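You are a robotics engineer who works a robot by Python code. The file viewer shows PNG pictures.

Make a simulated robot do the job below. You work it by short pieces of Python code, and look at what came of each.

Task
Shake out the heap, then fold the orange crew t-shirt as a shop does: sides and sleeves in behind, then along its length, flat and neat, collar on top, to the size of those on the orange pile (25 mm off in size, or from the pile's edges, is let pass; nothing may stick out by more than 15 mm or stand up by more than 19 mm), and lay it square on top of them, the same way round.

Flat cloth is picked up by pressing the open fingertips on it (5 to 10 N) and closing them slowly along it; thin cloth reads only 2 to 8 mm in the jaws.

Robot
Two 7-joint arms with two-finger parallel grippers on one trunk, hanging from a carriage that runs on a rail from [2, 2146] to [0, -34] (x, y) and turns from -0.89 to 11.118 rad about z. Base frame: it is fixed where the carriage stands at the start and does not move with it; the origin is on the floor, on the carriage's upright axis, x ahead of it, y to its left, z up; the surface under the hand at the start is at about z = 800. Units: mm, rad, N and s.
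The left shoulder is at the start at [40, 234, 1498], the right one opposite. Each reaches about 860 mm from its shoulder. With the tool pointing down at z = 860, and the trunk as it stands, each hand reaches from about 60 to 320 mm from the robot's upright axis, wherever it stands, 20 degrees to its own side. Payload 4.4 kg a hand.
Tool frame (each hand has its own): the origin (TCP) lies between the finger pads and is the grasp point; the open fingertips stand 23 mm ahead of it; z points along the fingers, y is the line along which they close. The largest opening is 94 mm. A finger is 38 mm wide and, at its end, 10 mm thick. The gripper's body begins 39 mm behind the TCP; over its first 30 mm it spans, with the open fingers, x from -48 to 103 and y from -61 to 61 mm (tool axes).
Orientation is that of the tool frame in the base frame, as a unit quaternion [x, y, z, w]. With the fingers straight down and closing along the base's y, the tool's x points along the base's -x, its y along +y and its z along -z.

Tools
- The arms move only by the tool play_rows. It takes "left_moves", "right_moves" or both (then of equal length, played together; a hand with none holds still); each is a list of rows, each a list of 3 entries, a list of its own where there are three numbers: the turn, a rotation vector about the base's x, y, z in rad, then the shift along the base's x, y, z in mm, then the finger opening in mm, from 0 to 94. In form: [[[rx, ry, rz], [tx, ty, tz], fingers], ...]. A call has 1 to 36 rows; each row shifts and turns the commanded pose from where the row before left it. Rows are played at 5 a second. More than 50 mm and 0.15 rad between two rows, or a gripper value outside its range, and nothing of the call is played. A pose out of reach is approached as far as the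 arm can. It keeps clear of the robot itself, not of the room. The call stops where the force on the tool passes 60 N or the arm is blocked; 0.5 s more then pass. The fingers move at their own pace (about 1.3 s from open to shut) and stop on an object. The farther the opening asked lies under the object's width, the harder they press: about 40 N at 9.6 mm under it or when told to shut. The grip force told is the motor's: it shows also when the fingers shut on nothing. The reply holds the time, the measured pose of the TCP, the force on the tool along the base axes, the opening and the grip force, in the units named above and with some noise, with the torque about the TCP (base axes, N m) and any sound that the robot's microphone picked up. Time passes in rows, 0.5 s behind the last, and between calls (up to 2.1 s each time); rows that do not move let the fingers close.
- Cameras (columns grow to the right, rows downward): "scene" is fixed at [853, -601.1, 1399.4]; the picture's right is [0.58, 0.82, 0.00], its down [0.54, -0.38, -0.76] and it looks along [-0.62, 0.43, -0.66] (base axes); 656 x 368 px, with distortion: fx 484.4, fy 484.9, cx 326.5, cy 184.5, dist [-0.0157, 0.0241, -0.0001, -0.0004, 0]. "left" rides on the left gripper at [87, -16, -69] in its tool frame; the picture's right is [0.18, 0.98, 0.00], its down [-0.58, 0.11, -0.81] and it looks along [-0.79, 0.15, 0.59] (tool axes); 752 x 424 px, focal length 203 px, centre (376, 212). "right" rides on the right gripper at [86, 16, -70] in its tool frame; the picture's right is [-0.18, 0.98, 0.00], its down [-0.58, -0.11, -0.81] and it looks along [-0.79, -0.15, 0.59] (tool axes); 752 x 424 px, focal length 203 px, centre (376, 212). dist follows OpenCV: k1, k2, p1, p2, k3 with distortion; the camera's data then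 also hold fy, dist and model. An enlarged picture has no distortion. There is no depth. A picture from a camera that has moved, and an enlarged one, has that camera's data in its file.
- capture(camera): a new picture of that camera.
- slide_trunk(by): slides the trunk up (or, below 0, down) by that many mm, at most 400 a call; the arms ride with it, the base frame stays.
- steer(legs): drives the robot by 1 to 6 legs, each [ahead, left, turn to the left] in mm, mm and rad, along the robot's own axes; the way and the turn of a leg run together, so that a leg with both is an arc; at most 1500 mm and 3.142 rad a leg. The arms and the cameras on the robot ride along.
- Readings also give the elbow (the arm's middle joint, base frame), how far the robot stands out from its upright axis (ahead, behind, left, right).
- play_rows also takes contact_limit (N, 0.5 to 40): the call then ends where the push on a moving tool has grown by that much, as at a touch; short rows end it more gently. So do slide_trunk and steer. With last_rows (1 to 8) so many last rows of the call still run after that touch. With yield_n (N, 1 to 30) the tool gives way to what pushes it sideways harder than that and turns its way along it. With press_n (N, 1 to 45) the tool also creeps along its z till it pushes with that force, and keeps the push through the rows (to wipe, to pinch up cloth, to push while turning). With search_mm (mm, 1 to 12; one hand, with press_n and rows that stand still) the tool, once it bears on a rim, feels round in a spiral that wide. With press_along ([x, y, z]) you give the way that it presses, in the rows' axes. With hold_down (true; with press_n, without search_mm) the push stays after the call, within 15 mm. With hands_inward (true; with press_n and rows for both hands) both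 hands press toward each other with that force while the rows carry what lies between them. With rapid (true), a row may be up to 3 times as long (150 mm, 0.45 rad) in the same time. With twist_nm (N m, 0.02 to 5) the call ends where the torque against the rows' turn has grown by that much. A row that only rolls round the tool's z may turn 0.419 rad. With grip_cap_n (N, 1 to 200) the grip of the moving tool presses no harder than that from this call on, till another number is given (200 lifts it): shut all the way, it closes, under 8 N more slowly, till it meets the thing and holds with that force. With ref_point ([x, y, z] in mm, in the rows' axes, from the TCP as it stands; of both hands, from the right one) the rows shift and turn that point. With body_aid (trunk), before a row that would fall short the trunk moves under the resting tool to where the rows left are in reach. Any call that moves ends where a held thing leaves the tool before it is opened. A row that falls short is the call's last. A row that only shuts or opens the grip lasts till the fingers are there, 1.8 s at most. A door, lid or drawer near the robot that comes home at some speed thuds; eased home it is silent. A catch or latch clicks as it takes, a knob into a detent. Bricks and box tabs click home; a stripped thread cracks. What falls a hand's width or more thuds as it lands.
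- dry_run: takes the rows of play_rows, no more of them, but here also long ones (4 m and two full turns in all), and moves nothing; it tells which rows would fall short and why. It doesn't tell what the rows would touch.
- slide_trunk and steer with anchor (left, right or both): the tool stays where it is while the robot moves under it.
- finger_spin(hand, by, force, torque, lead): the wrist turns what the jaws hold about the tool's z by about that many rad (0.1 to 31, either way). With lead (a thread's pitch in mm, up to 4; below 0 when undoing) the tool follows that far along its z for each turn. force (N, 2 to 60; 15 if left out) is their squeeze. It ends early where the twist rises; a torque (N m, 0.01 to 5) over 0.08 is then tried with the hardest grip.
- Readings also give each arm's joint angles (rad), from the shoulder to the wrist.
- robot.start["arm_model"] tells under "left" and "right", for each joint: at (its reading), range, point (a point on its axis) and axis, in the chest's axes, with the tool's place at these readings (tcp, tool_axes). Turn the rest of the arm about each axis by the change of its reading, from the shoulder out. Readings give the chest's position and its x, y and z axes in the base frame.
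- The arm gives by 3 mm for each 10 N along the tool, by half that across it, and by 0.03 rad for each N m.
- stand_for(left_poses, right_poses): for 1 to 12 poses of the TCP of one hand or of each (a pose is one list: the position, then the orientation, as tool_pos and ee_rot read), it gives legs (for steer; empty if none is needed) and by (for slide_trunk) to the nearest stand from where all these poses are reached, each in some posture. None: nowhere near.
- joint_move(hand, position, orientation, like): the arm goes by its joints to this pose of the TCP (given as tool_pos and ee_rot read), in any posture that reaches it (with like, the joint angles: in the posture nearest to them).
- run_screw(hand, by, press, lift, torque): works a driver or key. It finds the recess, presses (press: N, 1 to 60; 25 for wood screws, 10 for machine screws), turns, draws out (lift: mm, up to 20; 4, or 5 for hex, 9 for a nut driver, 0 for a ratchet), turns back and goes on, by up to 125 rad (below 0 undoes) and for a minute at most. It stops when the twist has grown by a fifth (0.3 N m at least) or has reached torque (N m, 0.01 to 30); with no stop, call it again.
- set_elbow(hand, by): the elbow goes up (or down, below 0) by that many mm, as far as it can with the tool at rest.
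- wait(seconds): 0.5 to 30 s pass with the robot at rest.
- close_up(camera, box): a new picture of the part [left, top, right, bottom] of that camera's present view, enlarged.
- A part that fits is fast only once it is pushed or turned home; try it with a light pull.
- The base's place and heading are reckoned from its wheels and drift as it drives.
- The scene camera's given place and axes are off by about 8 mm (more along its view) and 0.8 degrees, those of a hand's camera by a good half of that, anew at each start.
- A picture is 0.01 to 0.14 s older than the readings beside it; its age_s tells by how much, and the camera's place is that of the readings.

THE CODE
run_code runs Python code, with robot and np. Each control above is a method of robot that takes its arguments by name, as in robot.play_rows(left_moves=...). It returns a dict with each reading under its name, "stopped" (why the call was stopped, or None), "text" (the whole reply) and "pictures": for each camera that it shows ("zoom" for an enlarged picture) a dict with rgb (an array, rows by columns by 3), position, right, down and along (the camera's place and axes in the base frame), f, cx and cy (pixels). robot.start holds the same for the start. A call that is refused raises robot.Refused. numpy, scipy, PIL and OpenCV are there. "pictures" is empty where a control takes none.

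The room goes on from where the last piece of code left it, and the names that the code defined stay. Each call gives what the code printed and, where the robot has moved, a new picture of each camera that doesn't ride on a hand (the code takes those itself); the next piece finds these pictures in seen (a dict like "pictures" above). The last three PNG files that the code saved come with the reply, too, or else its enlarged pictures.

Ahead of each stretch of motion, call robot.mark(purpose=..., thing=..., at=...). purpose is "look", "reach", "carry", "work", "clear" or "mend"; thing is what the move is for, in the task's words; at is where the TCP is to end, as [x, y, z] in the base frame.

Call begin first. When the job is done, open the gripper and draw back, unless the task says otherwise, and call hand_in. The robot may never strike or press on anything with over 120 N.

Request:
begin()

```text
The code runs in /workdir/runs/start0.
clock: 0.0
left_tool_pos: [374.8, -61.6, 1045.8]
left_ee_rot: [0.0, 1.0, 0.0, 0.0]
left_force: [0.0, 0.0, 0.0]
left_wrist_torque: [0.0, 0.0, 0.0]
left_opening: 94.1
left_grasp_force: 0.1
left_joint angles: [0.565, 0.093, -1.206, 1.606, 0.564, -1.717, 1.232]
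left_elbow: [250.0, 240.0, 1186.0]
right_tool_pos: [357.5, -401.5, 1140.9]
right_ee_rot: [-0.001, 1.0, -0.001, 0.0]
right_force: [0.0, 0.0, 0.0]
right_wrist_torque: [0.0, 0.0, 0.0]
right_opening: 94.1
right_grasp_force: 0.1
right_joint angles: [0.176, 1.225, -0.564, 2.087, 1.086, -1.433, 0.679]
right_elbow: [91.0, -581.0, 1362.0]
trunk travel left (down, up): [-635.0, 135.0]
robot x, y, heading: [1.5, -0.3, -0.001]
stands out: [420.0, 90.0, 310.0, 660.0]
chest position: [0.0, 0.0, 1497.6]
chest axes: [[1.0, 0.0, 0.0], [0.0, 1.0, 0.0], [0.0, 0.0, 1.0]]
at 0 s; pictures: scene
```

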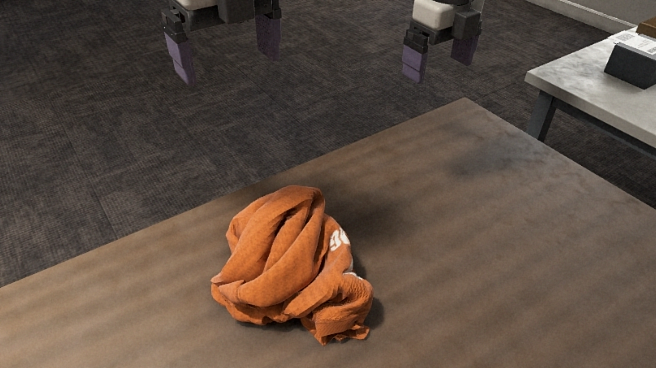

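```python
from PIL import Image
import json
print(robot.start.keys())
for k,v in robot.start.items():
    if k not in('pictures',): print(k, v)
def save(p,name): Image.fromarray(p['rgb']).save(name)
for c in ['left','right']:
    r=robot.capture(camera=c)
    p=r['pictures'][c]
    save(p,c+'.png')
    print({k:v for k,v in p.items() if k!='rgb'})
p=robot.start['pictures']['scene']
print({k:v for k,v in p.items() if k!='rgb'})
```

```text
dict_keys(['stopped', 'text', 'clock', 'left_tool_pos', 'left_ee_rot', 'left_force', 'left_wrist_torque', 'left_opening', 'left_grasp_force', 'left_joint angles', 'left_elbow', 'right_tool_pos', 'right_ee_rot', 'right_force', 'right_wrist_torque', 'right_opening', 'right_grasp_force', 'right_joint angles', 'right_elbow', 'trunk travel left (down, up)', 'robot x, y, heading', 'stands out', 'chest position', 'chest axes', 'pictures', 'arm_model'])
stopped None
text clock: 0.0
left_tool_pos: [374.8, -61.6, 1045.8]
left_ee_rot: [0.0, 1.0, 0.0, 0.0]
left_force: [0.0, 0.0, 0.0]
left_wrist_torque: [0.0, 0.0, 0.0]
left_opening: 94.1
left_grasp_force: 0.1
left_joint angles: [0.565, 0.093, -1.206, 1.606, 0.564, -1.717, 1.232]
left_elbow: [250.0, 240.0, 1186.0]
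right_tool_pos: [357.5, -401.5, 1140.9]
right_ee_rot: [-0.001, 1.0, -0.001, 0.0]
right_force: [0.0, 0.0, 0.0]
right_wrist_torque: [0.0, 0.0, 0.0]
right_opening: 94.1
right_grasp_force: 0.1
right_joint angles: [0.176, 1.225, -0.564, 2.087, 1.086, -1.433, 0.679]
right_elbow: [91.0, -581.0, 1362.0]
trunk travel left (down, up): [-635.0, 135.0]
robot x, y, heading: [1.5, -0.3, -0.001]
stands out: [420.0, 90.0, 310.0, 660.0]
chest position: [0.0, 0.0, 1497.6]
chest axes: [[1.0, 0.0, 0.0], [0.0, 1.0, 0.0], [0.0, 0.0, 1.0]]
clock 0.0
left_tool_pos [374.8, -61.6, 1045.8]
left_ee_rot [0.0, 1.0, 0.0, 0.0]
left_force [0.0, 0.0, 0.0]
left_wrist_torque [0.0, 0.0, 0.0]
left_opening 94.1
left_grasp_force 0.1
left_joint angles [0.565, 0.093, -1.206, 1.606, 0.564, -1.717, 1.232]
left_elbow [250.0, 240.0, 1186.0]
right_tool_pos [357.5, -401.5, 1140.9]
right_ee_rot [-0.001, 1.0, -0.001, 0.0]
right_force [0.0, 0.0, 0.0]
right_wrist_torque [0.0, 0.0, 0.0]
right_opening 94.1
right_grasp_force 0.1
right_joint angles [0.176, 1.225, -0.564, 2.087, 1.086, -1.433, 0.679]
right_elbow [91.0, -581.0, 1362.0]
trunk travel left (down, up) [-635.0, 135.0]
robot x, y, heading [1.5, -0.3, -0.001]
stands out [420.0, 90.0, 310.0, 660.0]
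chest position [0.0, 0.0, 1497.6]
chest axes [[1.0, 0.0, 0.0], [0.0, 1.0, 0.0], [0.0, 0.0, 1.0]]
arm_model {'left': {'at': [0.56479, 0.0932, -1.20567, 1.60518, 0.56287, -1.71758, 1.23168], 'range': [[-1.15192, 2.96706], [-0.40143, 2.56563], [-2.56563, 2.56563], [0.03491, 2.51327], [-2.86234, 2.86234], [-2.00713, 2.00713], [-3.00197, 3.00197]], 'point': [[40.0, 161.4, 0.0], [40.0, 234.3, 0.0], [99.9, 244.8, -94.5], [250.5, 240.1, -311.3], [301.8, 144.9, -322.2], [374.8, -61.5, -289.8], [374.8, -61.5, -344.8]], 'axis': [[0.0, -1.0, 0.0], [0.8447, 0.0, 0.5352], [-0.5329, -0.0931, 0.841], [-0.7712, -0.3555, -0.528], [-0.3297, 0.9327, -0.1464], [-0.9428, -0.3333, -0.0001], [-0.0002, 0.0001, 1.0]], 'slides': [False, False, False, False, False, False, False], 'tcp': [374.8, -61.6, -451.8], 'tool_axes': [[-1.0, -0.0007, -0.0002], [-0.0007, 1.0, -0.0001], [0.0002, -0.0001, -1.0]]}, 'right': {'at': [0.17558, 1.22592, -0.56392, 2.08811, 1.08542, -1.43344, 0.67841], 'range': [[-1.15192, 2.96706], [-0.40143, 2.56563], [-2.56563, 2.56563], [0.03491, 2.51327], [-2.86234, 2.86234], [-2.00713, 2.00713], [-3.00197, 3.00197]], 'point': [[40.0, -161.4, 0.0], [40.0, -234.4, 0.0], [46.6, -340.1, -37.4], [90.9, -581.1, -135.5], [187.0, -539.1, -164.3], [357.5, -401.3, -194.7], [357.5, -401.3, -249.7]], 'axis': [[0.0, -1.0, 0.0], [-0.9846, 0.0, -0.1747], [0.0591, -0.9411, -0.3329], [0.3873, -0.2858, 0.8765], [0.7704, 0.6225, -0.1375], [0.6286, -0.7777, 0.0009], [0.0001, -0.001, -1.0]], 'slides': [False, False, False, False, False, False, False], 'tcp': [357.5, -401.5, -356.7], 'tool_axes': [[-1.0, -0.0013, -0.0001], [-0.0013, 1.0, -0.001], [0.0001, -0.001, -1.0]]}}
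{'position': array([ 288.5,  -76.9, 1114.8]), 'right': array([-1.854e-01,  9.827e-01, -8.000e-04]), 'down': array([0.5808, 0.1102, 0.8066]), 'along': array([ 0.7926,  0.1491, -0.5912]), 'f': 203.2, 'cx': 376.0, 'cy': 212.0, 'age_s': 0.029}
{'position': array([ 271.6, -385.3, 1211. ]), 'right': array([ 0.1822,  0.9832, -0.0014]), 'down': array([ 0.581 , -0.1066,  0.8069]), 'along': array([ 0.7932, -0.1478, -0.5908]), 'f': 203.2, 'cx': 376.0, 'cy': 212.0, 'age_s': 0.024}
{'position': array([ 853. , -601.1, 1399.4]), 'right': array([0.5754, 0.8179, 0.    ]), 'down': array([ 0.5359, -0.377 , -0.7554]), 'along': array([-0.6178,  0.4346, -0.6553]), 'f': 484.4, 'cx': 326.5, 'cy': 184.5, 'fy': 484.9, 'dist': array([-0.0157,  0.0241, -0.0001, -0.0004,  0.    ]), 'model': 'radial', 'age_s': 0.063}
at 0 s; pictures: left.png, right.png
```

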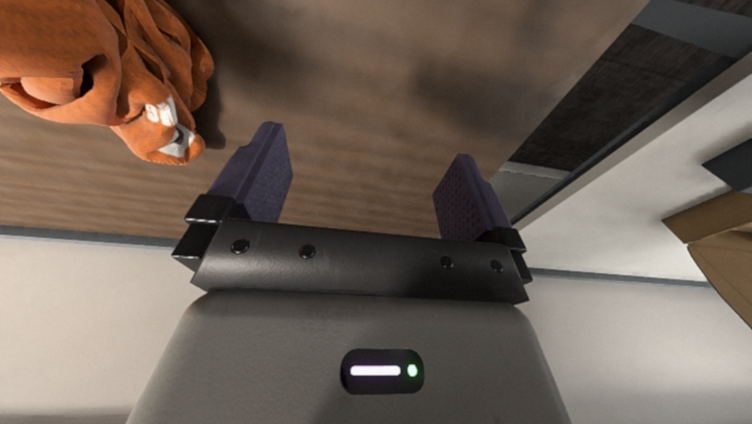

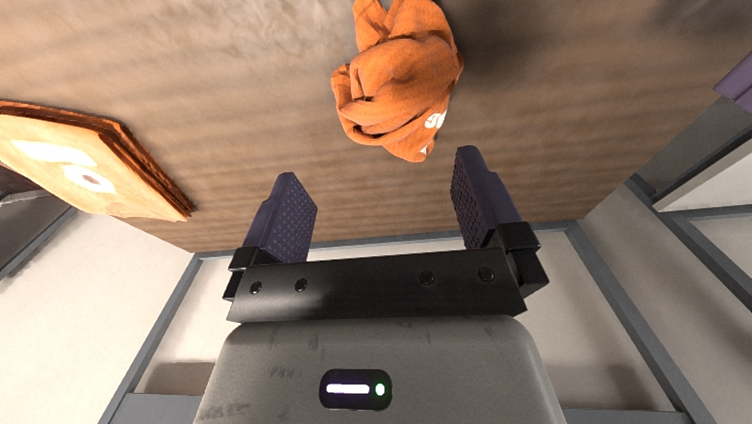

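```python
import cv2
from PIL import ImageDraw
def proj(p,P):
    P=np.asarray(P,float)
    d=P-p['position']
    x=d@p['right']; y=d@p['down']; z=d@p['along']
    zz=np.where(z>1,z,np.nan)
    x=x/zz;y=y/zz
    if 'dist' in p and p['dist'] is not None:
        k1,k2,p1,p2,k3=p['dist']; r2=x*x+y*y
        f=1+k1*r2+k2*r2**2+k3*r2**3
        x,y=x*f+2*p1*x*y+p2*(r2+2*x*x), y*f+p1*(r2+2*y*y)+2*p2*x*y
    return np.stack([p['f']*x+p['cx'],p.get('fy',p['f'])*y+p['cy']],-1)
def ray(p,u,v):
    x=(u-p['cx'])/p['f']; y=(v-p['cy'])/p.get('fy',p['f'])
    if 'dist' in p and p['dist'] is not None:
        K=np.array([[p['f'],0,p['cx']],[0,p.get('fy',p['f']),p['cy']],[0,0,1]])
        x,y=cv2.undistortPoints(np.array([[[u,v]]],float),K,np.array(p['dist']))[0,0]
    d=x*p['right']+y*p['down']+p['along']
    return d/np.linalg.norm(d)
def hit(p,u,v,z=800):
    d=ray(p,u,v); t=(z-p['position'][2])/d[2]
    return p['position']+t*d
def ortho(p,z=800,x0=0,x1=1100,y0=-1300,y1=400,s=0.6,grid=100):
    # picture: up = +x, left = +y
    W=int((y1-y0)*s);H=int((x1-x0)*s)
    ys=y1-(np.arange(W)+.5)/s; xs=x1-(np.arange(H)+.5)/s
    Y,X=np.meshgrid(ys,xs)
    uv=proj(p,np.stack([X,Y,np.full_like(X,z)],-1))
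    uv=np.nan_to_num(uv,nan=-10).astype(np.float32)
    im=cv2.remap(p['rgb'],uv[...,0],uv[...,1],cv2.INTER_CUBIC)
    im=Image.fromarray(im)
    if grid:
        d=ImageDraw.Draw(im,'RGBA')
        for x in range(int(np.ceil(x0/grid))*grid,int(x1)+1,grid):
            d.line([(0,(x1-x)*s),(W,(x1-x)*s)],fill=(0,255,255,70)); d.text((2,(x1-x)*s),str(x),fill=(0,255,255))
        for y in range(int(np.ceil(y0/grid))*grid,int(y1)+1,grid):
            d.line([((y1-y)*s,0),((y1-y)*s,H)],fill=(0,255,255,70)); d.text(((y1-y)*s+2,2),str(y),fill=(0,255,255))
    return im
def cap(c): return robot.capture(camera=c)['pictures'][c]
pl=cap('left');pr=cap('right');ps=cap('scene')
ortho(pl).save('ol.png');ortho(pr).save('or.png');ortho(ps).save('os.png')
```

```text
at 0 s; pictures: ol.png, or.png, os.png
```

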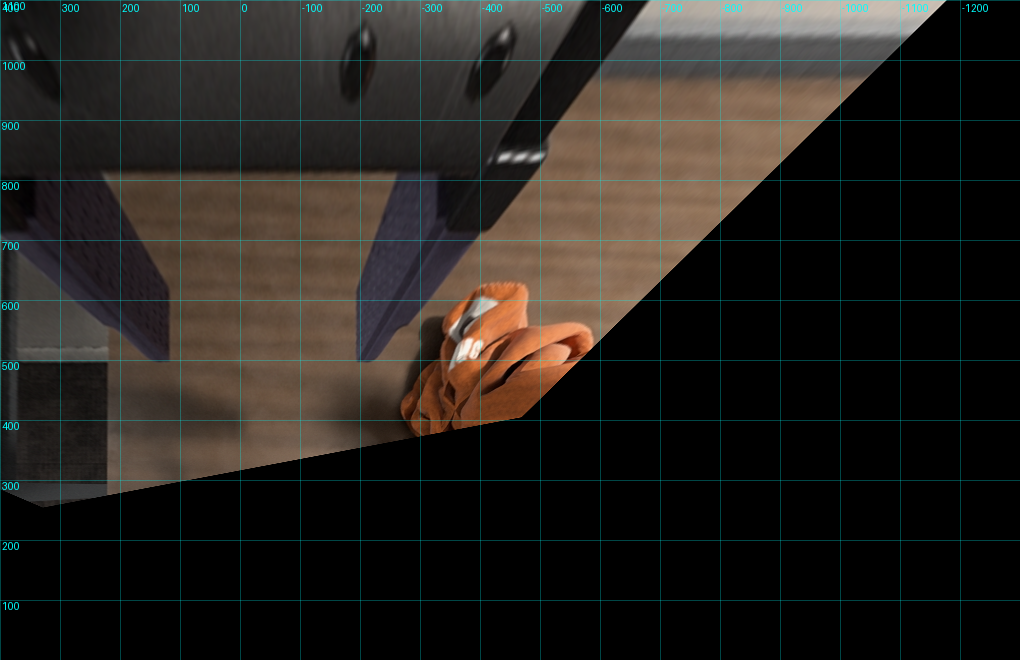

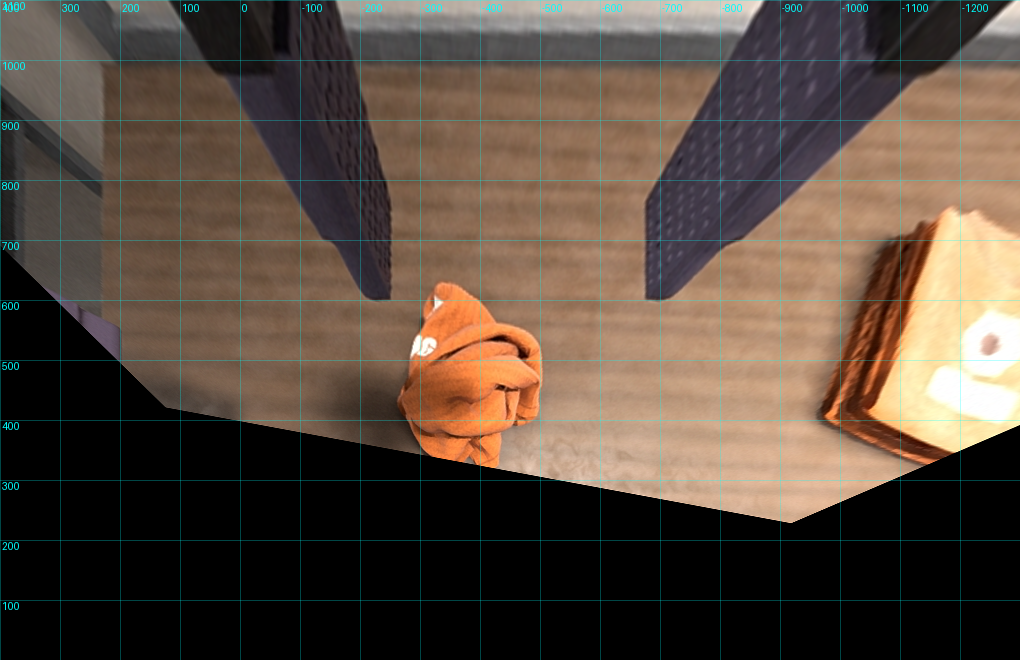

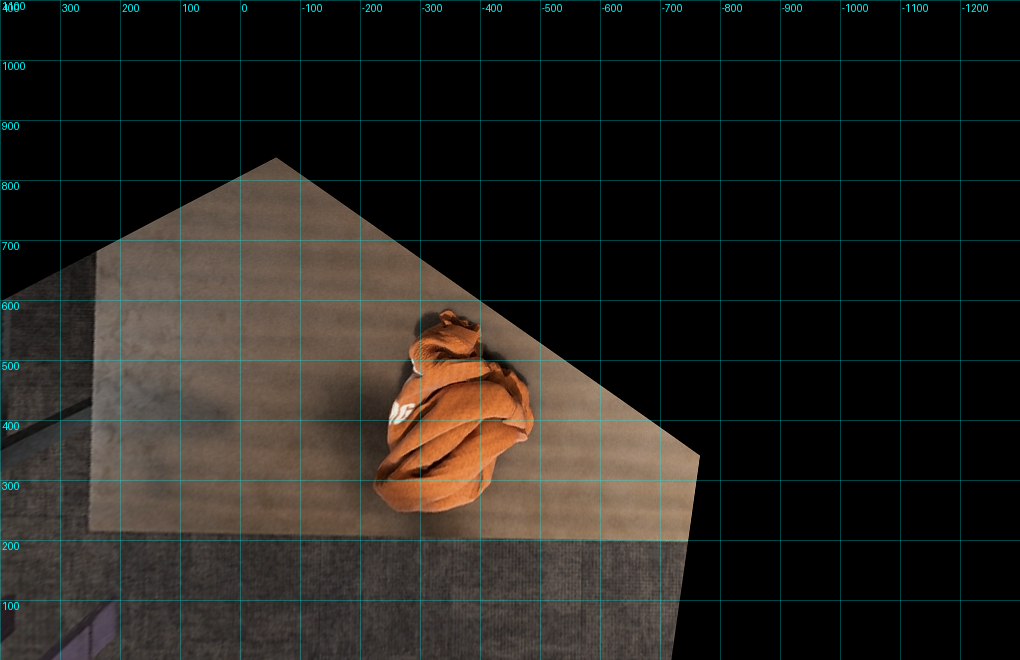

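```python
r=robot.close_up(camera='right',box=[0,70,220,250])
pz=r['pictures']['zoom']; save(pz,'z1.png'); print({k:v for k,v in pz.items() if k!='rgb'}, pz['rgb'].shape)
for P in [[500,-1150,900],[400,-970,900],[450,-800,850],[450,-400,820],[800,-400,820],[800,0,820]]:
    for side in ['right','left']:
        try:
            r=robot.stand_for(**{side+'_poses':[P+[0,1,0,0]]})
            print(P,side,r['text'] if r else r)
        except Exception as e: print(P,side,'ERR',e)
r=robot.close_up(camera='scene',box=[170,160,430,368]); save(r['pictures']['zoom'],'z2.png')
```

```text
{'position': array([ 271.6, -385.3, 1211. ]), 'right': array([ 0.1822,  0.9832, -0.0014]), 'down': array([ 0.581 , -0.1066,  0.8069]), 'along': array([ 0.7932, -0.1478, -0.5908]), 'f': 478.7, 'cx': 885.7, 'cy': 334.5, 'age_s': 0.024} (424, 752, 3)
[500, -1150, 900] right legs: None
by: None
[500, -1150, 900] left legs: None
by: None
[400, -970, 900] right legs: None
by: None
[400, -970, 900] left legs: None
by: None
[450, -800, 850] right legs: [[0.0, -30.8, 0.0], [0.0, 0.0, 0.262]]
by: -400.0
[450, -800, 850] left legs: None
by: None
[450, -400, 820] right legs: []
by: -200.0
[450, -400, 820] left legs: [[0.0, -30.8, 0.0], [0.0, 0.0, -1.047]]
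by: -300.0
[800, -400, 820] right legs: [[0.0, -30.8, 0.0], [0.0, 0.0, 1.047]]
by: -500.0
[800, -400, 820] left legs: [[0.0, -30.8, 0.0], [0.0, 0.0, -1.571]]
by: -500.0
[800, 0, 820] right legs: [[0.0, 0.0, 1.047]]
by: -500.0
[800, 0, 820] left legs: [[0.0, 0.0, -1.047]]
by: -500.0
at 0 s; pictures: scene, z1.png, z2.png
```

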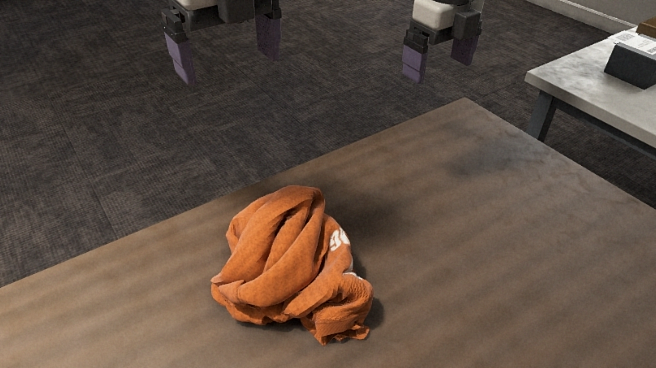

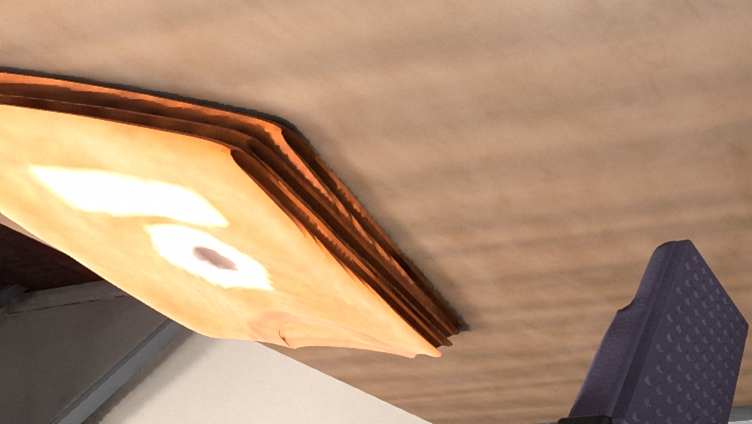

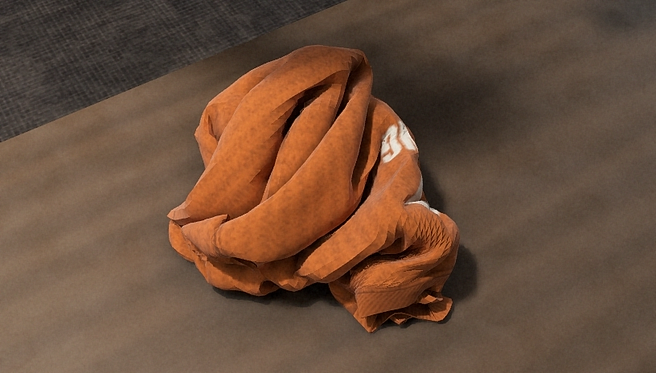

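```python
def zoom(c,box,name=None,rot=False):
    r=robot.close_up(camera=c,box=box); p=r['pictures']['zoom']
    if name:
        im=Image.fromarray(p['rgb'])
        if rot: im=im.rotate(180)
        im.save(name)
    return p
zoom('left',[450,0,752,424],'z1.png',True)
zoom('right',[0,60,300,424],'z2.png',True)
zoom('right',[500,0,752,424],'z3.png',True)
from scipy.spatial.transform import Rotation as Rot
def quat_from(zdir,ydir):
    z=np.array(zdir,float);z/=np.linalg.norm(z)
    y=np.array(ydir,float);y-=z*(y@z);y/=np.linalg.norm(y)
    x=np.cross(y,z)
    return Rot.from_matrix(np.stack([x,y,z],1)).as_quat()
for P in [[400,-970,870],[450,-1000,870],[480,-1050,870],[510,-1150,870]]:
    for tilt in [45,70,90]:
        h=np.array([P[0],P[1]+34,0.]);h/=np.linalg.norm(h)
        zd=h*np.sin(np.radians(tilt))+np.array([0,0,-1])*np.cos(np.radians(tilt))
        q=quat_from(zd,np.cross([0,0,1],h))
        r=robot.stand_for(right_poses=[P+list(q)])
        print(P,tilt,r['text'].replace('\n',' '))
```

```text
[400, -970, 870] 45 legs: None by: None
[400, -970, 870] 70 legs: [[0.0, -30.8, 0.0]] by: -500.0
[400, -970, 870] 90 legs: [[0.0, -30.8, 0.0]] by: -600.0
[450, -1000, 870] 45 legs: None by: None
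[450, -1000, 870] 70 legs: None by: None
[450, -1000, 870] 90 legs: None by: None
[480, -1050, 870] 45 legs: None by: None
[480, -1050, 870] 70 legs: None by: None
[480, -1050, 870] 90 legs: None by: None
[510, -1150, 870] 45 legs: None by: None
[510, -1150, 870] 70 legs: None by: None
[510, -1150, 870] 90 legs: None by: None
at 0 s; pictures: scene, z1.png, z2.png, z3.png
```

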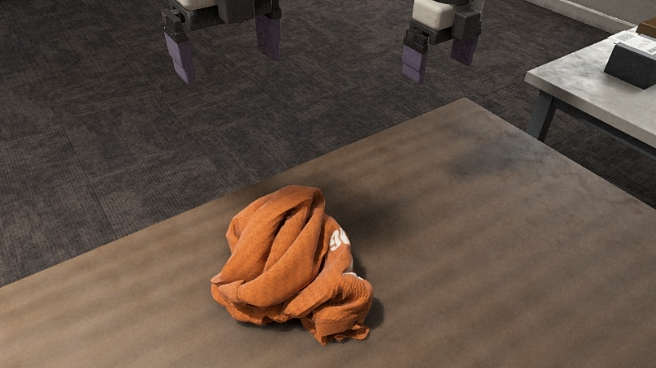

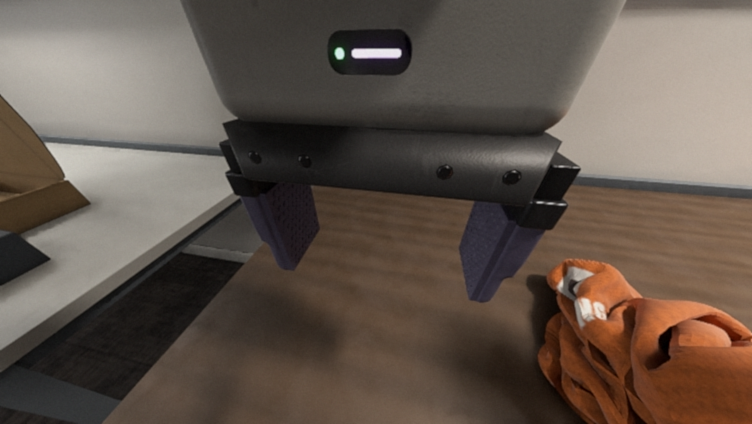

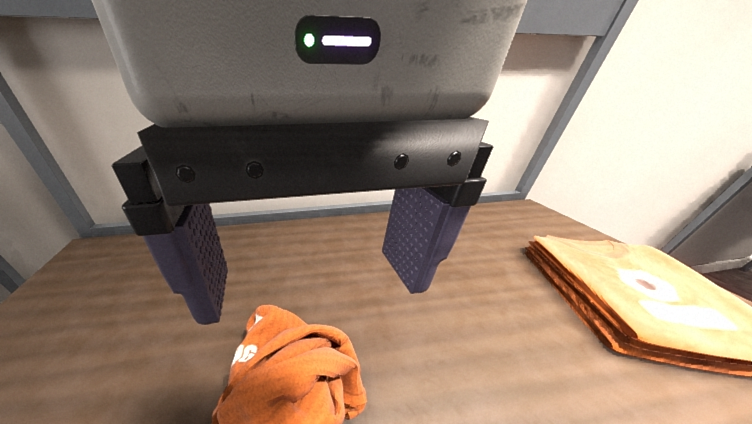

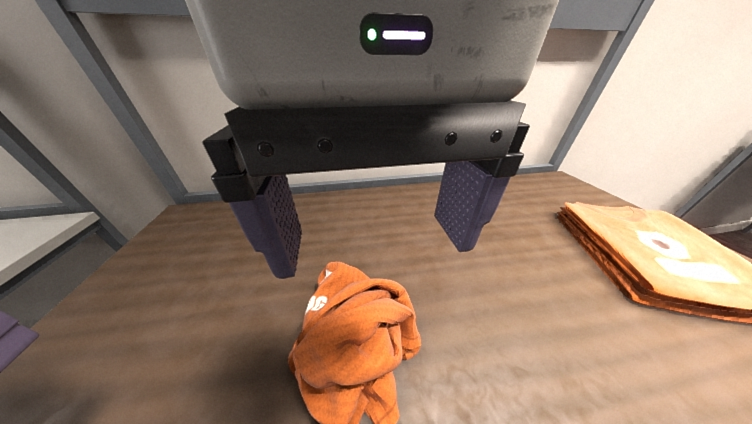

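```python
robot.mark(purpose='reach',thing='orange crew t-shirt (heap)',at=[375,-440,1046])
r=robot.steer(legs=[[0,-380,0]])
print(r['text'])
```

```text
clock: 2.2
left_tool_pos: [374.8, -92.8, 1045.8]
left_ee_rot: [0.0, 1.0, 0.0, 0.0]
left_force: [1.1, -0.1, 1.8]
left_wrist_torque: [0.25, 0.03, -0.1]
left_opening: 94.1
left_grasp_force: 0.0
left_joint angles: [0.565, 0.093, -1.206, 1.606, 0.564, -1.717, 1.232]
left_elbow: [250.0, 209.0, 1186.0]
right_tool_pos: [357.6, -432.8, 1140.9]
right_ee_rot: [-0.001, 1.0, -0.001, 0.0]
right_force: [-1.7, -2.3, -0.9]
right_wrist_torque: [0.19, -0.41, -0.13]
right_opening: 94.1
right_grasp_force: 0.1
right_joint angles: [0.176, 1.225, -0.564, 2.087, 1.086, -1.433, 0.679]
right_elbow: [91.0, -612.0, 1362.0]
trunk travel left (down, up): [-635.0, 135.0]
robot x, y, heading: [-0.3, -33.7, -0.0]
stands out: [420.0, 90.0, 310.0, 660.0]
chest position: [0.0, -31.3, 1497.6]
chest axes: [[1.0, 0.0001, 0.0], [-0.0001, 1.0, 0.0], [0.0, 0.0, 1.0]]
cut short: leg 1
at 2 s; pictures: scene
```

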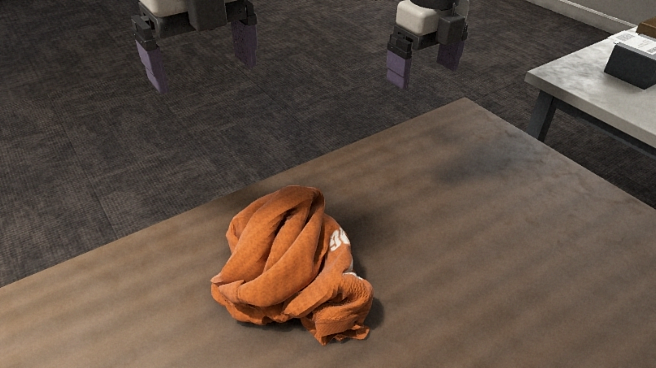

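```python
AM=robot.start['arm_model']
def fk(side,q):
    m=AM[side]; R=np.eye(3); t=np.zeros(3); pts=[]
    for i in range(7):
        a=np.array(m['axis'][i]);a/=np.linalg.norm(a); p=np.array(m['point'][i])
        pts.append(R@p+t)
        Ri=Rot.from_rotvec(a*(q[i]-m['at'][i])).as_matrix()
        t=t+R@(p-Ri@p); R=R@Ri
    return R@np.array(m['tcp'])+t, R@np.array(m['tool_axes']).T, np.array(pts)
from scipy.optimize import minimize
best=None
for k in range(20):
    rg=np.array(AM['right']['range']); q0=rg[:,0]+np.random.rand(7)*(rg[:,1]-rg[:,0])
    res=minimize(lambda q:-np.linalg.norm(fk('right',q)[0][:2]),q0,bounds=rg)
    if best is None or res.fun<best.fun: best=res
print(best.fun,best.x,fk('right',best.x))
pr=cap('right'); save(pr,'right.png')
pzA=zoom('right',[0,80,230,240],'z1.png')
pzB=zoom('right',[60,90,220,230],'z2.png')
print(pzA['f'],pzB['f'])
```

```text
-1102.4644416023132 [ 1.99952044  1.37130696  2.56563     0.17941878 -0.00310198 -0.09659418
 -1.02525123] (array([ 1.85437033e+02, -1.08675708e+03,  1.24170072e-02]), array([[ 9.12289174e-01, -3.73332731e-01,  1.68384387e-01],
       [ 1.56080049e-01, -6.31848011e-02, -9.85721723e-01],
       [ 3.78641231e-01,  9.25544728e-01,  6.27351657e-04]]), array([[ 4.00000000e+01, -1.61400000e+02,  0.00000000e+00],
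       [ 4.00000000e+01, -2.34400000e+02,  0.00000000e+00],
       [ 6.02634256e+01, -3.44486913e+02,  9.22362278e+00],
       [ 1.03251092e+02, -6.04744635e+02, -1.74975700e-04],
       [ 1.24373024e+02, -7.09349677e+02,  2.09831320e+01],
       [ 1.58163854e+02, -9.27069188e+02,  1.54324233e-02],
       [ 1.67375301e+02, -9.81292330e+02,  2.72556416e-02]]))
538.5 615.4
at 2 s; pictures: right.png, z1.png, z2.png
```

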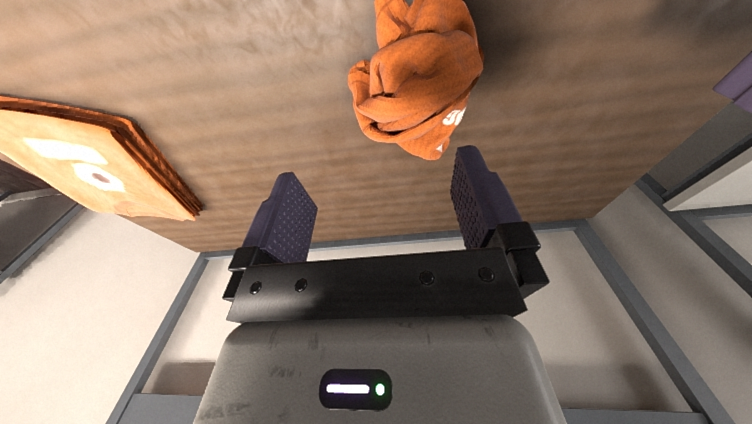

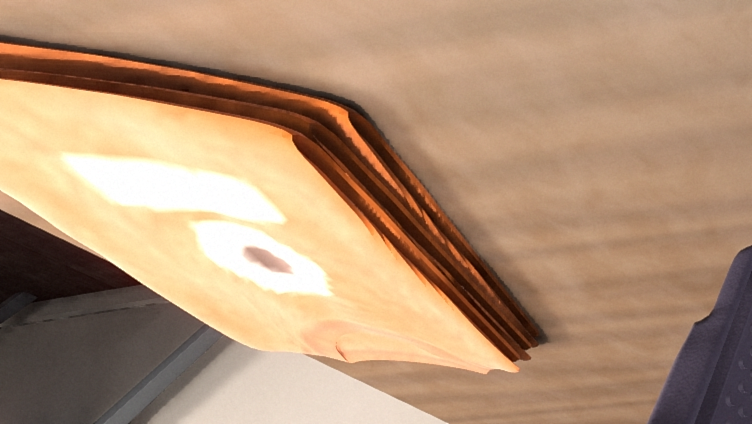

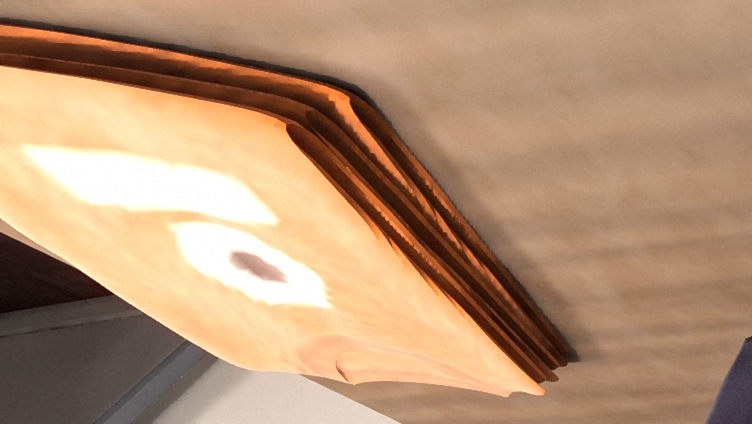

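```python
np.set_printoptions(precision=1,suppress=True,linewidth=150)
print('bottom near corner',hit(pzB,358,92,800),'bottom far',hit(pzB,575,358,800), 'bottom edge',hit(pzB,0,20,800))
for z in [820,830,840,850]:
    print(z,'top near',hit(pzB,287,125,z),'top far',hit(pzB,545,393,z),'far2',hit(pzB,250,370,z),'edge',hit(pzA,0,190,z),hit(pzA,0,80,z))
ortho(pzA,z=835,x0=200,x1=850,y0=-1450,y1=-850,s=1.3,grid=50).save('o1.png')
print('table corner',hit(pr,200,251,800),hit(pr,593,219,800))
```

```text
bottom near corner [ 407.3 -964.6  800. ] bottom far [  699.7 -1075.7   800. ] bottom edge [  326.8 -1135.3   800. ]
820 top near [  411.2 -1014.    820. ] top far [  729.2 -1132.9   820. ] far2 [  633.8 -1407.6   820. ] edge [  405.8 -1330.9   820. ] [  336.7 -1170.5   820. ]
830 top near [ 407.6 -998.7  830. ] top far [  717.5 -1114.6   830. ] far2 [  624.6 -1382.3   830. ] edge [  402.3 -1307.5   830. ] [  335.1 -1151.3   830. ]
840 top near [ 404.1 -983.4  840. ] top far [  705.8 -1096.3   840. ] far2 [  615.3 -1356.9   840. ] edge [  398.9 -1284.1   840. ] [  333.4 -1132.    840. ]
850 top near [ 400.5 -968.2  850. ] top far [  694.1 -1078.    850. ] far2 [  606.  -1331.6   850. ] edge [  395.5 -1260.8   850. ] [  331.7 -1112.7   850. ]
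table corner [  977.8 -1380.6   800. ] [1005.5  237.8  800. ]
at 2 s; pictures: o1.png
```

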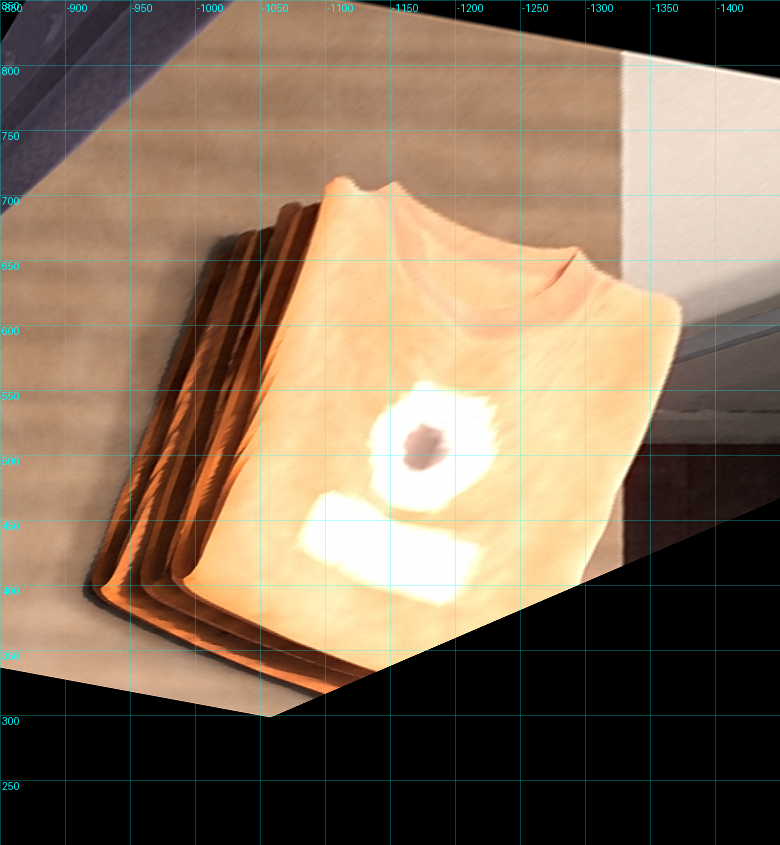

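```python
zs1=zoom('scene',[280,240,400,350],'z1.png')
zs2=zoom('scene',[195,220,335,335],'z2.png')
zr=zoom('right',[330,0,510,170],'z3.png',True)
```

```text
at 2 s; pictures: z1.png, z2.png, z3.png
```

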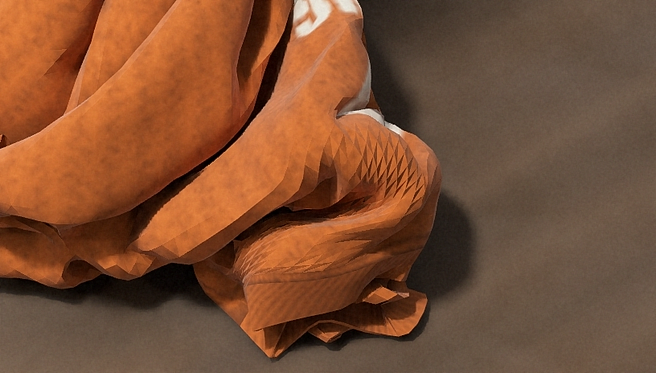

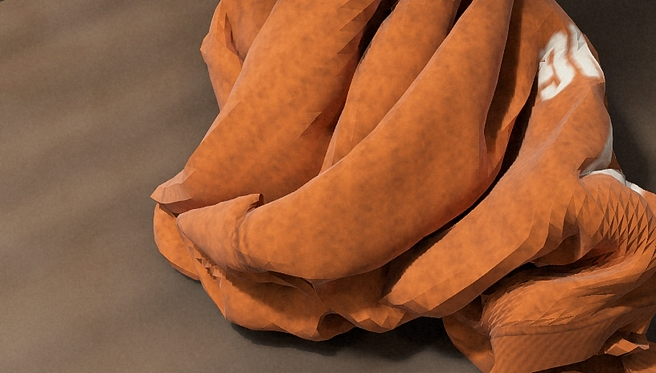

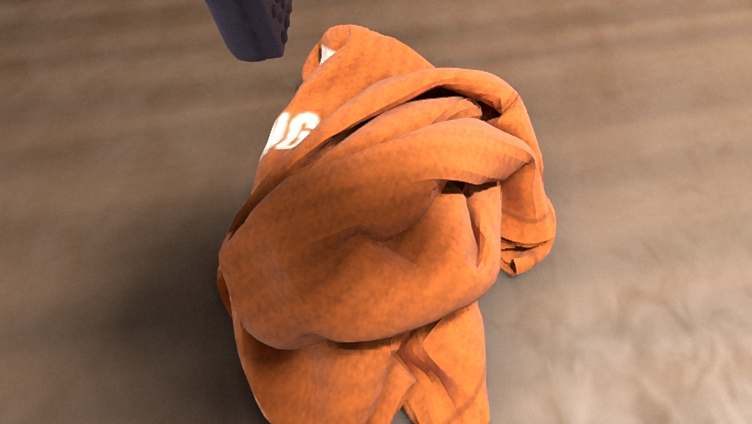

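```python
zl=zoom('left',[0,0,260,170],'z1.png',True)
zoom('left',[560,100,752,330],'z2.png',True)
zoom('scene',[520,0,656,130],'z3.png')
```

```text
at 2 s; pictures: z1.png, z2.png, z3.png
```

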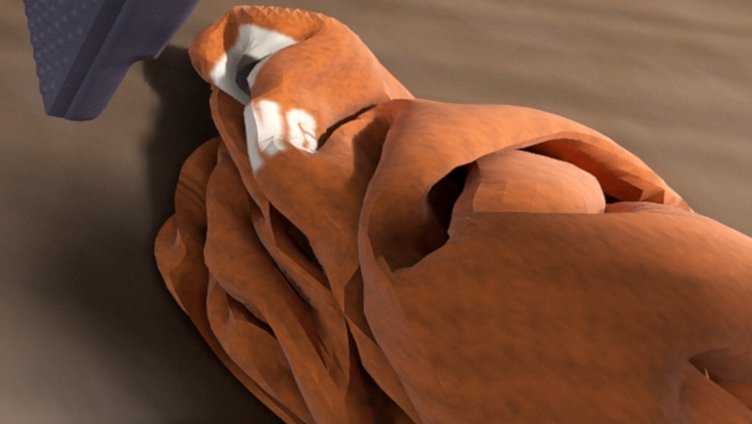

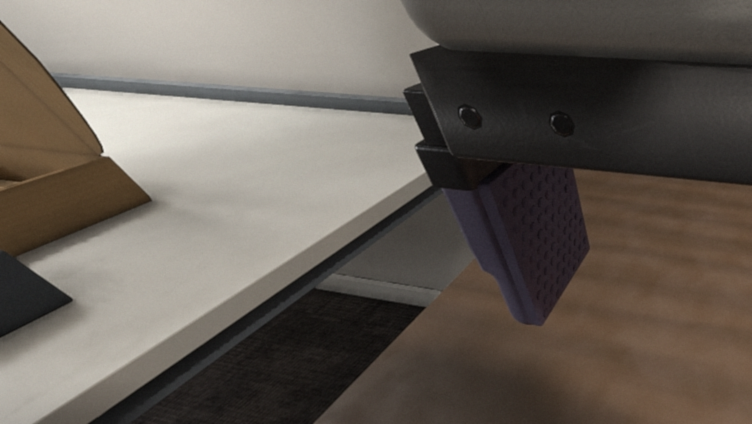

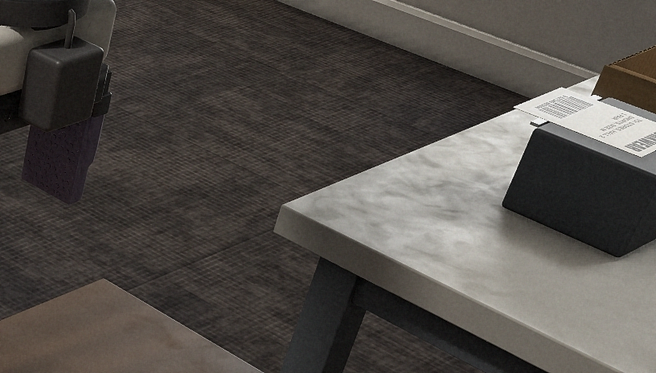

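```python
from scipy.spatial.transform import Slerp
from scipy.interpolate import PchipInterpolator
S={}
def upd(r):
    for k,v in r.items():
        if k not in('pictures','text'): S[k]=v
    return r
upd(robot.start)
S.update({'left_tool_pos':[374.8,-92.8,1045.8],'right_tool_pos':[357.6,-432.8,1140.9],'chest position':[0,-31.3,1497.6]})
OPEN={'left':94.,'right':94.}
R0=Rot.from_quat([0,1,0,0])
def ori(yaw=0,tilt=0,az=None,roll=0):
    """fingers down, closing line turned by yaw (deg); then fingers tilted by tilt toward azimuth az"""
    if az is None: az=yaw
    a=np.radians(az)
    ax=np.array([np.sin(a),-np.cos(a),0])
    return Rot.from_rotvec(ax*np.radians(tilt))*Rot.from_euler('z',yaw,degrees=True)*R0*Rot.from_euler('z',roll,degrees=True)
def pose(h): return np.array(S[h+'_tool_pos'],float),Rot.from_quat(S[h+'_ee_rot'])
def sample(h,wps,ns,start=None,smooth=True):
    p0,r0=start if start else pose(h)
    P=[p0];Rs=[r0];O=[OPEN[h]]
    for w in wps:
        P.append(P[-1] if w[0] is None else np.array(w[0],float))
        Rs.append(Rs[-1] if len(w)<2 or w[1] is None else w[1])
        O.append(O[-1] if len(w)<3 or w[2] is None else w[2])
    T=np.concatenate([[0],np.cumsum(ns)]).astype(float); t=np.arange(0,T[-1]+.5)
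    P=np.array(P)
    pp=PchipInterpolator(T,P)(t) if (smooth and len(T)>2) else np.stack([np.interp(t,T,P[:,i]) for i in range(3)],1)
    rr=Slerp(T,Rot.concatenate(Rs))(t); oo=np.interp(t,T,O)
    return pp,rr,oo
def torows(pp,rr,oo):
    return [[(rr[i+1]*rr[i].inv()).as_rotvec().tolist(),(pp[i+1]-pp[i]).tolist(),float(np.clip(oo[i+1],0,94))] for i in range(len(pp)-1)]
def plan(L=None,R=None,v=40,w=0.13,ns=None,smooth=True,lim=(49.5,0.149)):
    W={k:x for k,x in (('left',L),('right',R)) if x}
    n=len(next(iter(W.values())))
    if ns is None:
        ns=np.ones(n,int)
        vv=np.broadcast_to(v,(n,))
        for h,wp in W.items():
            pp,rr,_=sample(h,wp,np.ones(n,int),smooth=False)
            for i in range(n):
                ns[i]=max(ns[i],int(np.ceil(np.linalg.norm(pp[i+1]-pp[i])/vv[i]-1e-6)),int(np.ceil((rr[i+1]*rr[i].inv()).magnitude()/w-1e-6)))
    ns=np.array(ns,int)
    while True:
        rows={h:torows(*sample(h,wp,ns,smooth=smooth)) for h,wp in W.items()}
        seg=np.repeat(np.arange(n),ns); bad=set()
        for h in rows:
            for i,x in enumerate(rows[h]):
                if np.linalg.norm(x[1])>lim[0] or np.linalg.norm(x[0])>lim[1]: bad.add(seg[i])
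        if not bad: return rows
        for b in bad: ns[b]+=1
def brief(r):
    out=[]
    for h in('left','right'):
        R_=Rot.from_quat(r[h+'_ee_rot']).as_matrix()
        out.append(f"{h[0].upper()} {r[h+'_tool_pos']} z{np.round(R_[:,2],2).tolist()} y{np.round(R_[:,1],2).tolist()} F{r[h+'_force']} op {r[h+'_opening']} g {r[h+'_grasp_force']} el {r[h+'_elbow']} q {np.round(r[h+'_joint angles'],2).tolist()}")
    known=('clock','left_','right_','trunk travel','robot x','stands out','chest')
    extra=[l for l in r['text'].split('\n') if not l.startswith(known)]
    out.append(f"t {r['clock']} base {r['robot x, y, heading']} chest {r['chest position'][2]} stopped {r['stopped']} {extra}")
    print('\n'.join(out))
def play(rows,quiet=False,**kw):
    n=len(next(iter(rows.values())))
    for i in range(0,n,36):
        r=upd(robot.play_rows(**{h+'_moves':x[i:i+36] for h,x in rows.items()},**kw))
        for h,x in rows.items(): OPEN[h]=x[i:i+36][-1][2]
        if r['stopped']: break
    if not quiet: brief(r)
    return r
def dry(rows):
    n=len(next(iter(rows.values())))
    k=int(np.ceil(n/36)); out={}
    for h,x in rows.items():
        y=[]
        for i in range(0,n,k):
            R_=Rot.identity();t=np.zeros(3)
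            for q in x[i:i+k]: R_=Rot.from_rotvec(q[0])*R_; t+=q[1]
            y.append([R_.as_rotvec().tolist(),t.tolist(),x[i][2]])
        out[h+'_moves']=y
    r=robot.dry_run(**out); print('dry',n,'rows:',r['text']); return r
def go(L=None,R=None,v=40,w=0.13,ns=None,smooth=True,**kw):
    return play(plan(L,R,v,w,ns,smooth),**kw)
def tri(obs):
    A=np.zeros((3,3));b=np.zeros(3)
    for p,u,v in obs:
        d=ray(p,u,v);M=np.eye(3)-np.outer(d,d);A+=M;b+=M@p['position']
    X=np.linalg.solve(A,b)
    return X,[float(np.linalg.norm(np.cross(X-p['position'],ray(p,u,v)))) for p,u,v in obs]
for z in (810,830,850): print(z,hit(zs1,300,300,z),hit(zs1,245,330,z),hit(zs1,400,270,z))
print('tips',hit(zs1,272,356,802),hit(zs1,420,325,802),hit(zs1,200,275,802))
print('logo',tri([(zs1,345,112),(zl,751-297,423-42)]))
print('top of lump',tri([(zs1,425,150),(zl,751-250,423-10)]))
```

```text
810 [ 550.2 -379.1  810. ] [ 548.7 -405.1  810. ] [ 562.6 -336.9  810. ]
830 [ 560.5 -386.6  830. ] [ 559.  -411.8  830. ] [ 572.5 -345.9  830. ]
850 [ 570.8 -394.1  850. ] [ 569.3 -418.4  850. ] [ 582.3 -354.8  850. ]
tips [ 560.5 -400.2  802. ] [ 583.8 -342.7  802. ] [ 512.3 -403.4  802. ]
logo (array([ 522. , -342.1,  876.4]), [4.031573912373737, 4.031573912373674])
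top of lump (array([ 550.5, -328.7,  872.3]), [8.003959563105706, 8.00395956310569])
at 2 s; pictures: none, as the robot has not moved
```

```python
robot.mark(purpose='reach',thing='orange crew t-shirt (collar)',at=[562,-370,828])
rows=plan(L=[([350,20,1330],ori(-20))],R=[([560,-370,1190],ori(-20))])
dry(rows)
r=play(rows)
r=upd(robot.slide_trunk(by=-230)); brief(r)
pr=cap('right'); Image.fromarray(pr['rgb']).rotate(180).save('right.png')
zr=zoom('right',[250,0,550,200],'z1.png',True)
```

```text
dry 8 rows: every row is in reach
L [349.4, 20.4, 1330.0] z[0.0, 0.0, -1.0] y[0.34, 0.94, 0.0] F[1.9, -0.1, 2.8] op 94.1 g 0.0 el [385.0, 342.0, 1442.0] q [1.4, 0.46, -1.41, 2.26, 1.5, -1.73, 1.43]
R [560.0, -370.0, 1190.1] z[-0.01, 0.0, -1.0] y[0.34, 0.94, -0.0] F[-2.8, -1.8, -1.0] op 94.1 g 0.2 el [263.0, -493.0, 1298.0] q [0.76, 0.7, -0.67, 1.52, 0.96, -1.8, 0.82]
t 4.3 base [-0.3, -33.7, -0.0] chest 1497.5 stopped None ["left joints allow a turn about the tool's z of: [4.363, -1.571]", "right joints allow a turn about the tool's z of: [2.269, -3.84]"]
L [349.8, 20.1, 1100.2] z[-0.0, 0.0, -1.0] y[0.34, 0.94, 0.0] F[-1.6, -1.1, 1.4] op 94.1 g 0.1 el [385.0, 341.0, 1213.0] q [1.4, 0.46, -1.41, 2.25, 1.5, -1.73, 1.43]
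R [559.9, -370.0, 961.0] z[-0.0, 0.0, -1.0] y[0.34, 0.94, -0.0] F[-2.2, -2.4, 0.7] op 94.1 g 0.0 el [262.0, -493.0, 1067.9] q [0.76, 0.7, -0.67, 1.53, 0.96, -1.8, 0.82]
t 7.8 base [-0.3, -33.7, -0.0] chest 1268.1 stopped None []
at 8 s; pictures: scene, right.png, z1.png
```

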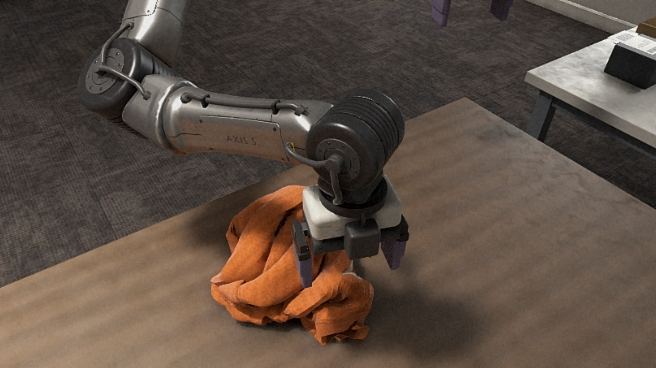

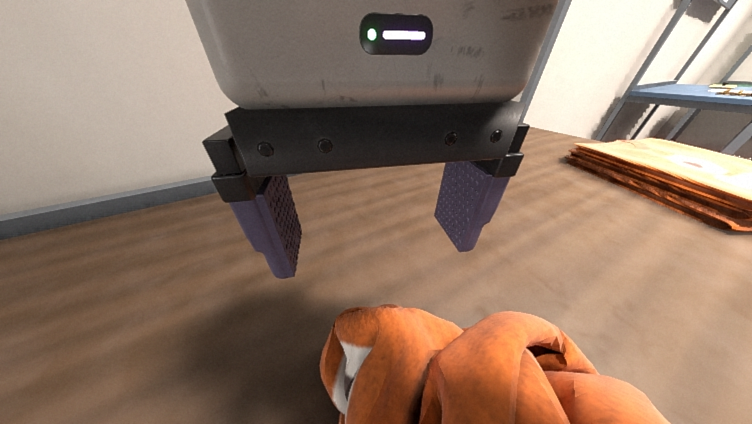

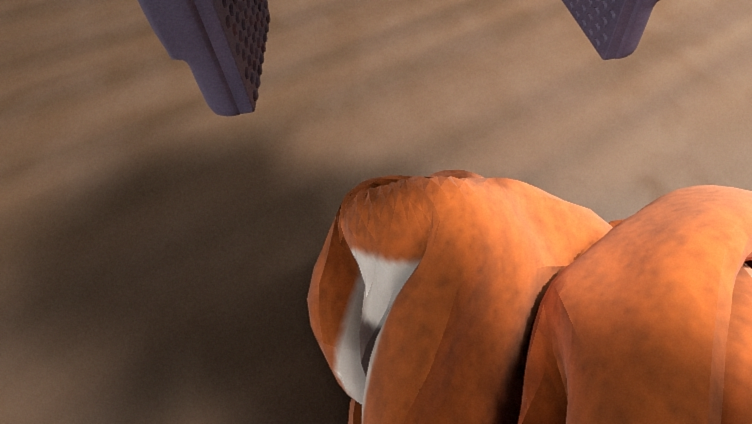

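```python
pzC=zoom('right',[0,170,200,350],'z1.png',True)
ps=cap('scene')
zs=zoom('scene',[270,200,430,350])
im=Image.fromarray(zs['rgb']);d=ImageDraw.Draw(im)
p,R_=pose('right')
for sy in(-1,1):
    for sx in (-1,1):
        for o in (47,57):
            u,v=proj(zs,p+R_.apply([sx*12,sy*o,23])); d.ellipse([u-2,v-2,u+2,v+2],fill=(0,255,0))
im.save('z2.png')
pl=cap('left'); Image.fromarray(pl['rgb']).rotate(180).save('left.png')
```

```text
at 8 s; pictures: z1.png, z2.png, left.png
```

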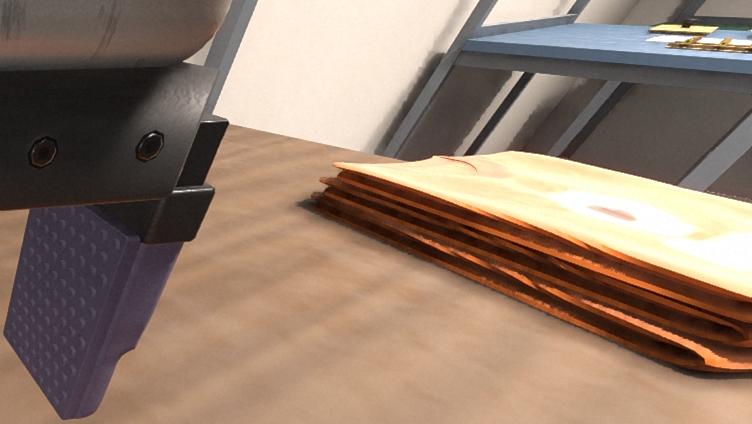

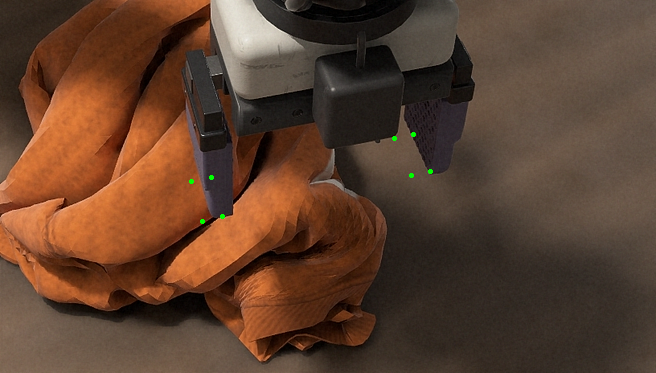

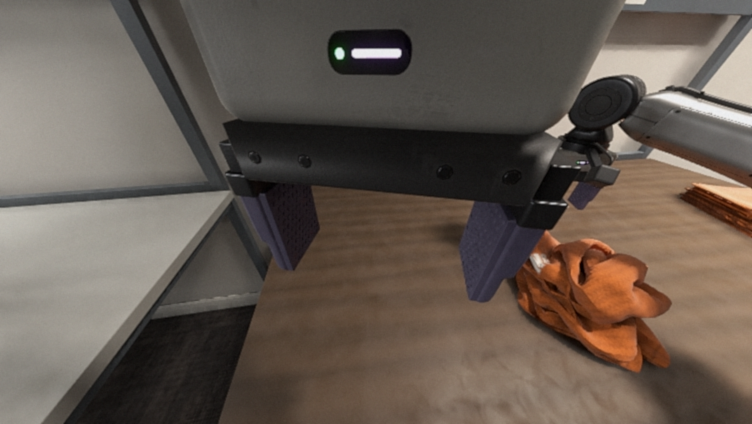

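```python
print('pile far top corner',tri([(pzB,545,393),(pzC,751-333,423-163)]),'near bottom',tri([(pzB,350,97),(pzC,751-700,423-362)]))
r=go(R=[([564,-376,880],None),([564,-376,829],None)],v=[35,17],contact_limit=20)
r=go(R=[(None,None,0)],ns=[1])
pr=cap('right'); Image.fromarray(pr['rgb']).rotate(180).save('right.png')
```

```text
pile far top corner (array([  688.2, -1068.6,   855.3]), [0.18992736884343975, 0.18992736884342917]) near bottom (array([ 406.5, -961.2,  810.4]), [0.8340288252851695, 0.8340288252853545])
L [349.7, 20.2, 1099.7] z[-0.0, 0.0, -1.0] y[0.34, 0.94, 0.0] F[-1.4, -1.1, 1.6] op 94.1 g 0.0 el [385.0, 341.0, 1212.0] q [1.4, 0.46, -1.42, 2.25, 1.5, -1.73, 1.43]
R [564.3, -375.8, 827.5] z[-0.0, 0.0, -1.0] y[0.34, 0.94, -0.0] F[-0.9, -1.3, 0.2] op 94.1 g 0.0 el [252.0, -463.0, 1029.0] q [0.65, 0.61, -0.72, 1.25, 0.84, -1.52, 0.69]
t 13.5 base [-0.3, -33.7, -0.0] chest 1268.1 stopped None ["right joints allow a turn about the tool's z of: [3.316, -3.84]"]
L [349.9, 20.1, 1099.6] z[-0.0, 0.0, -1.0] y[0.34, 0.94, 0.0] F[-1.3, -1.1, 1.7] op 94.1 g 0.1 el [385.0, 341.0, 1212.0] q [1.4, 0.46, -1.42, 2.25, 1.5, -1.73, 1.43]
R [564.5, -375.9, 828.1] z[-0.0, -0.0, -1.0] y[0.34, 0.94, -0.0] F[0.0, -0.6, 1.3] op 9.8 g 36.1 el [252.0, -463.0, 1029.0] q [0.65, 0.61, -0.72, 1.25, 0.84, -1.52, 0.69]
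t 16.4 base [-0.3, -33.7, -0.0] chest 1268.1 stopped None ["right joints allow a turn about the tool's z of: [3.316, -3.84]"]
at 16 s; pictures: scene, right.png
```

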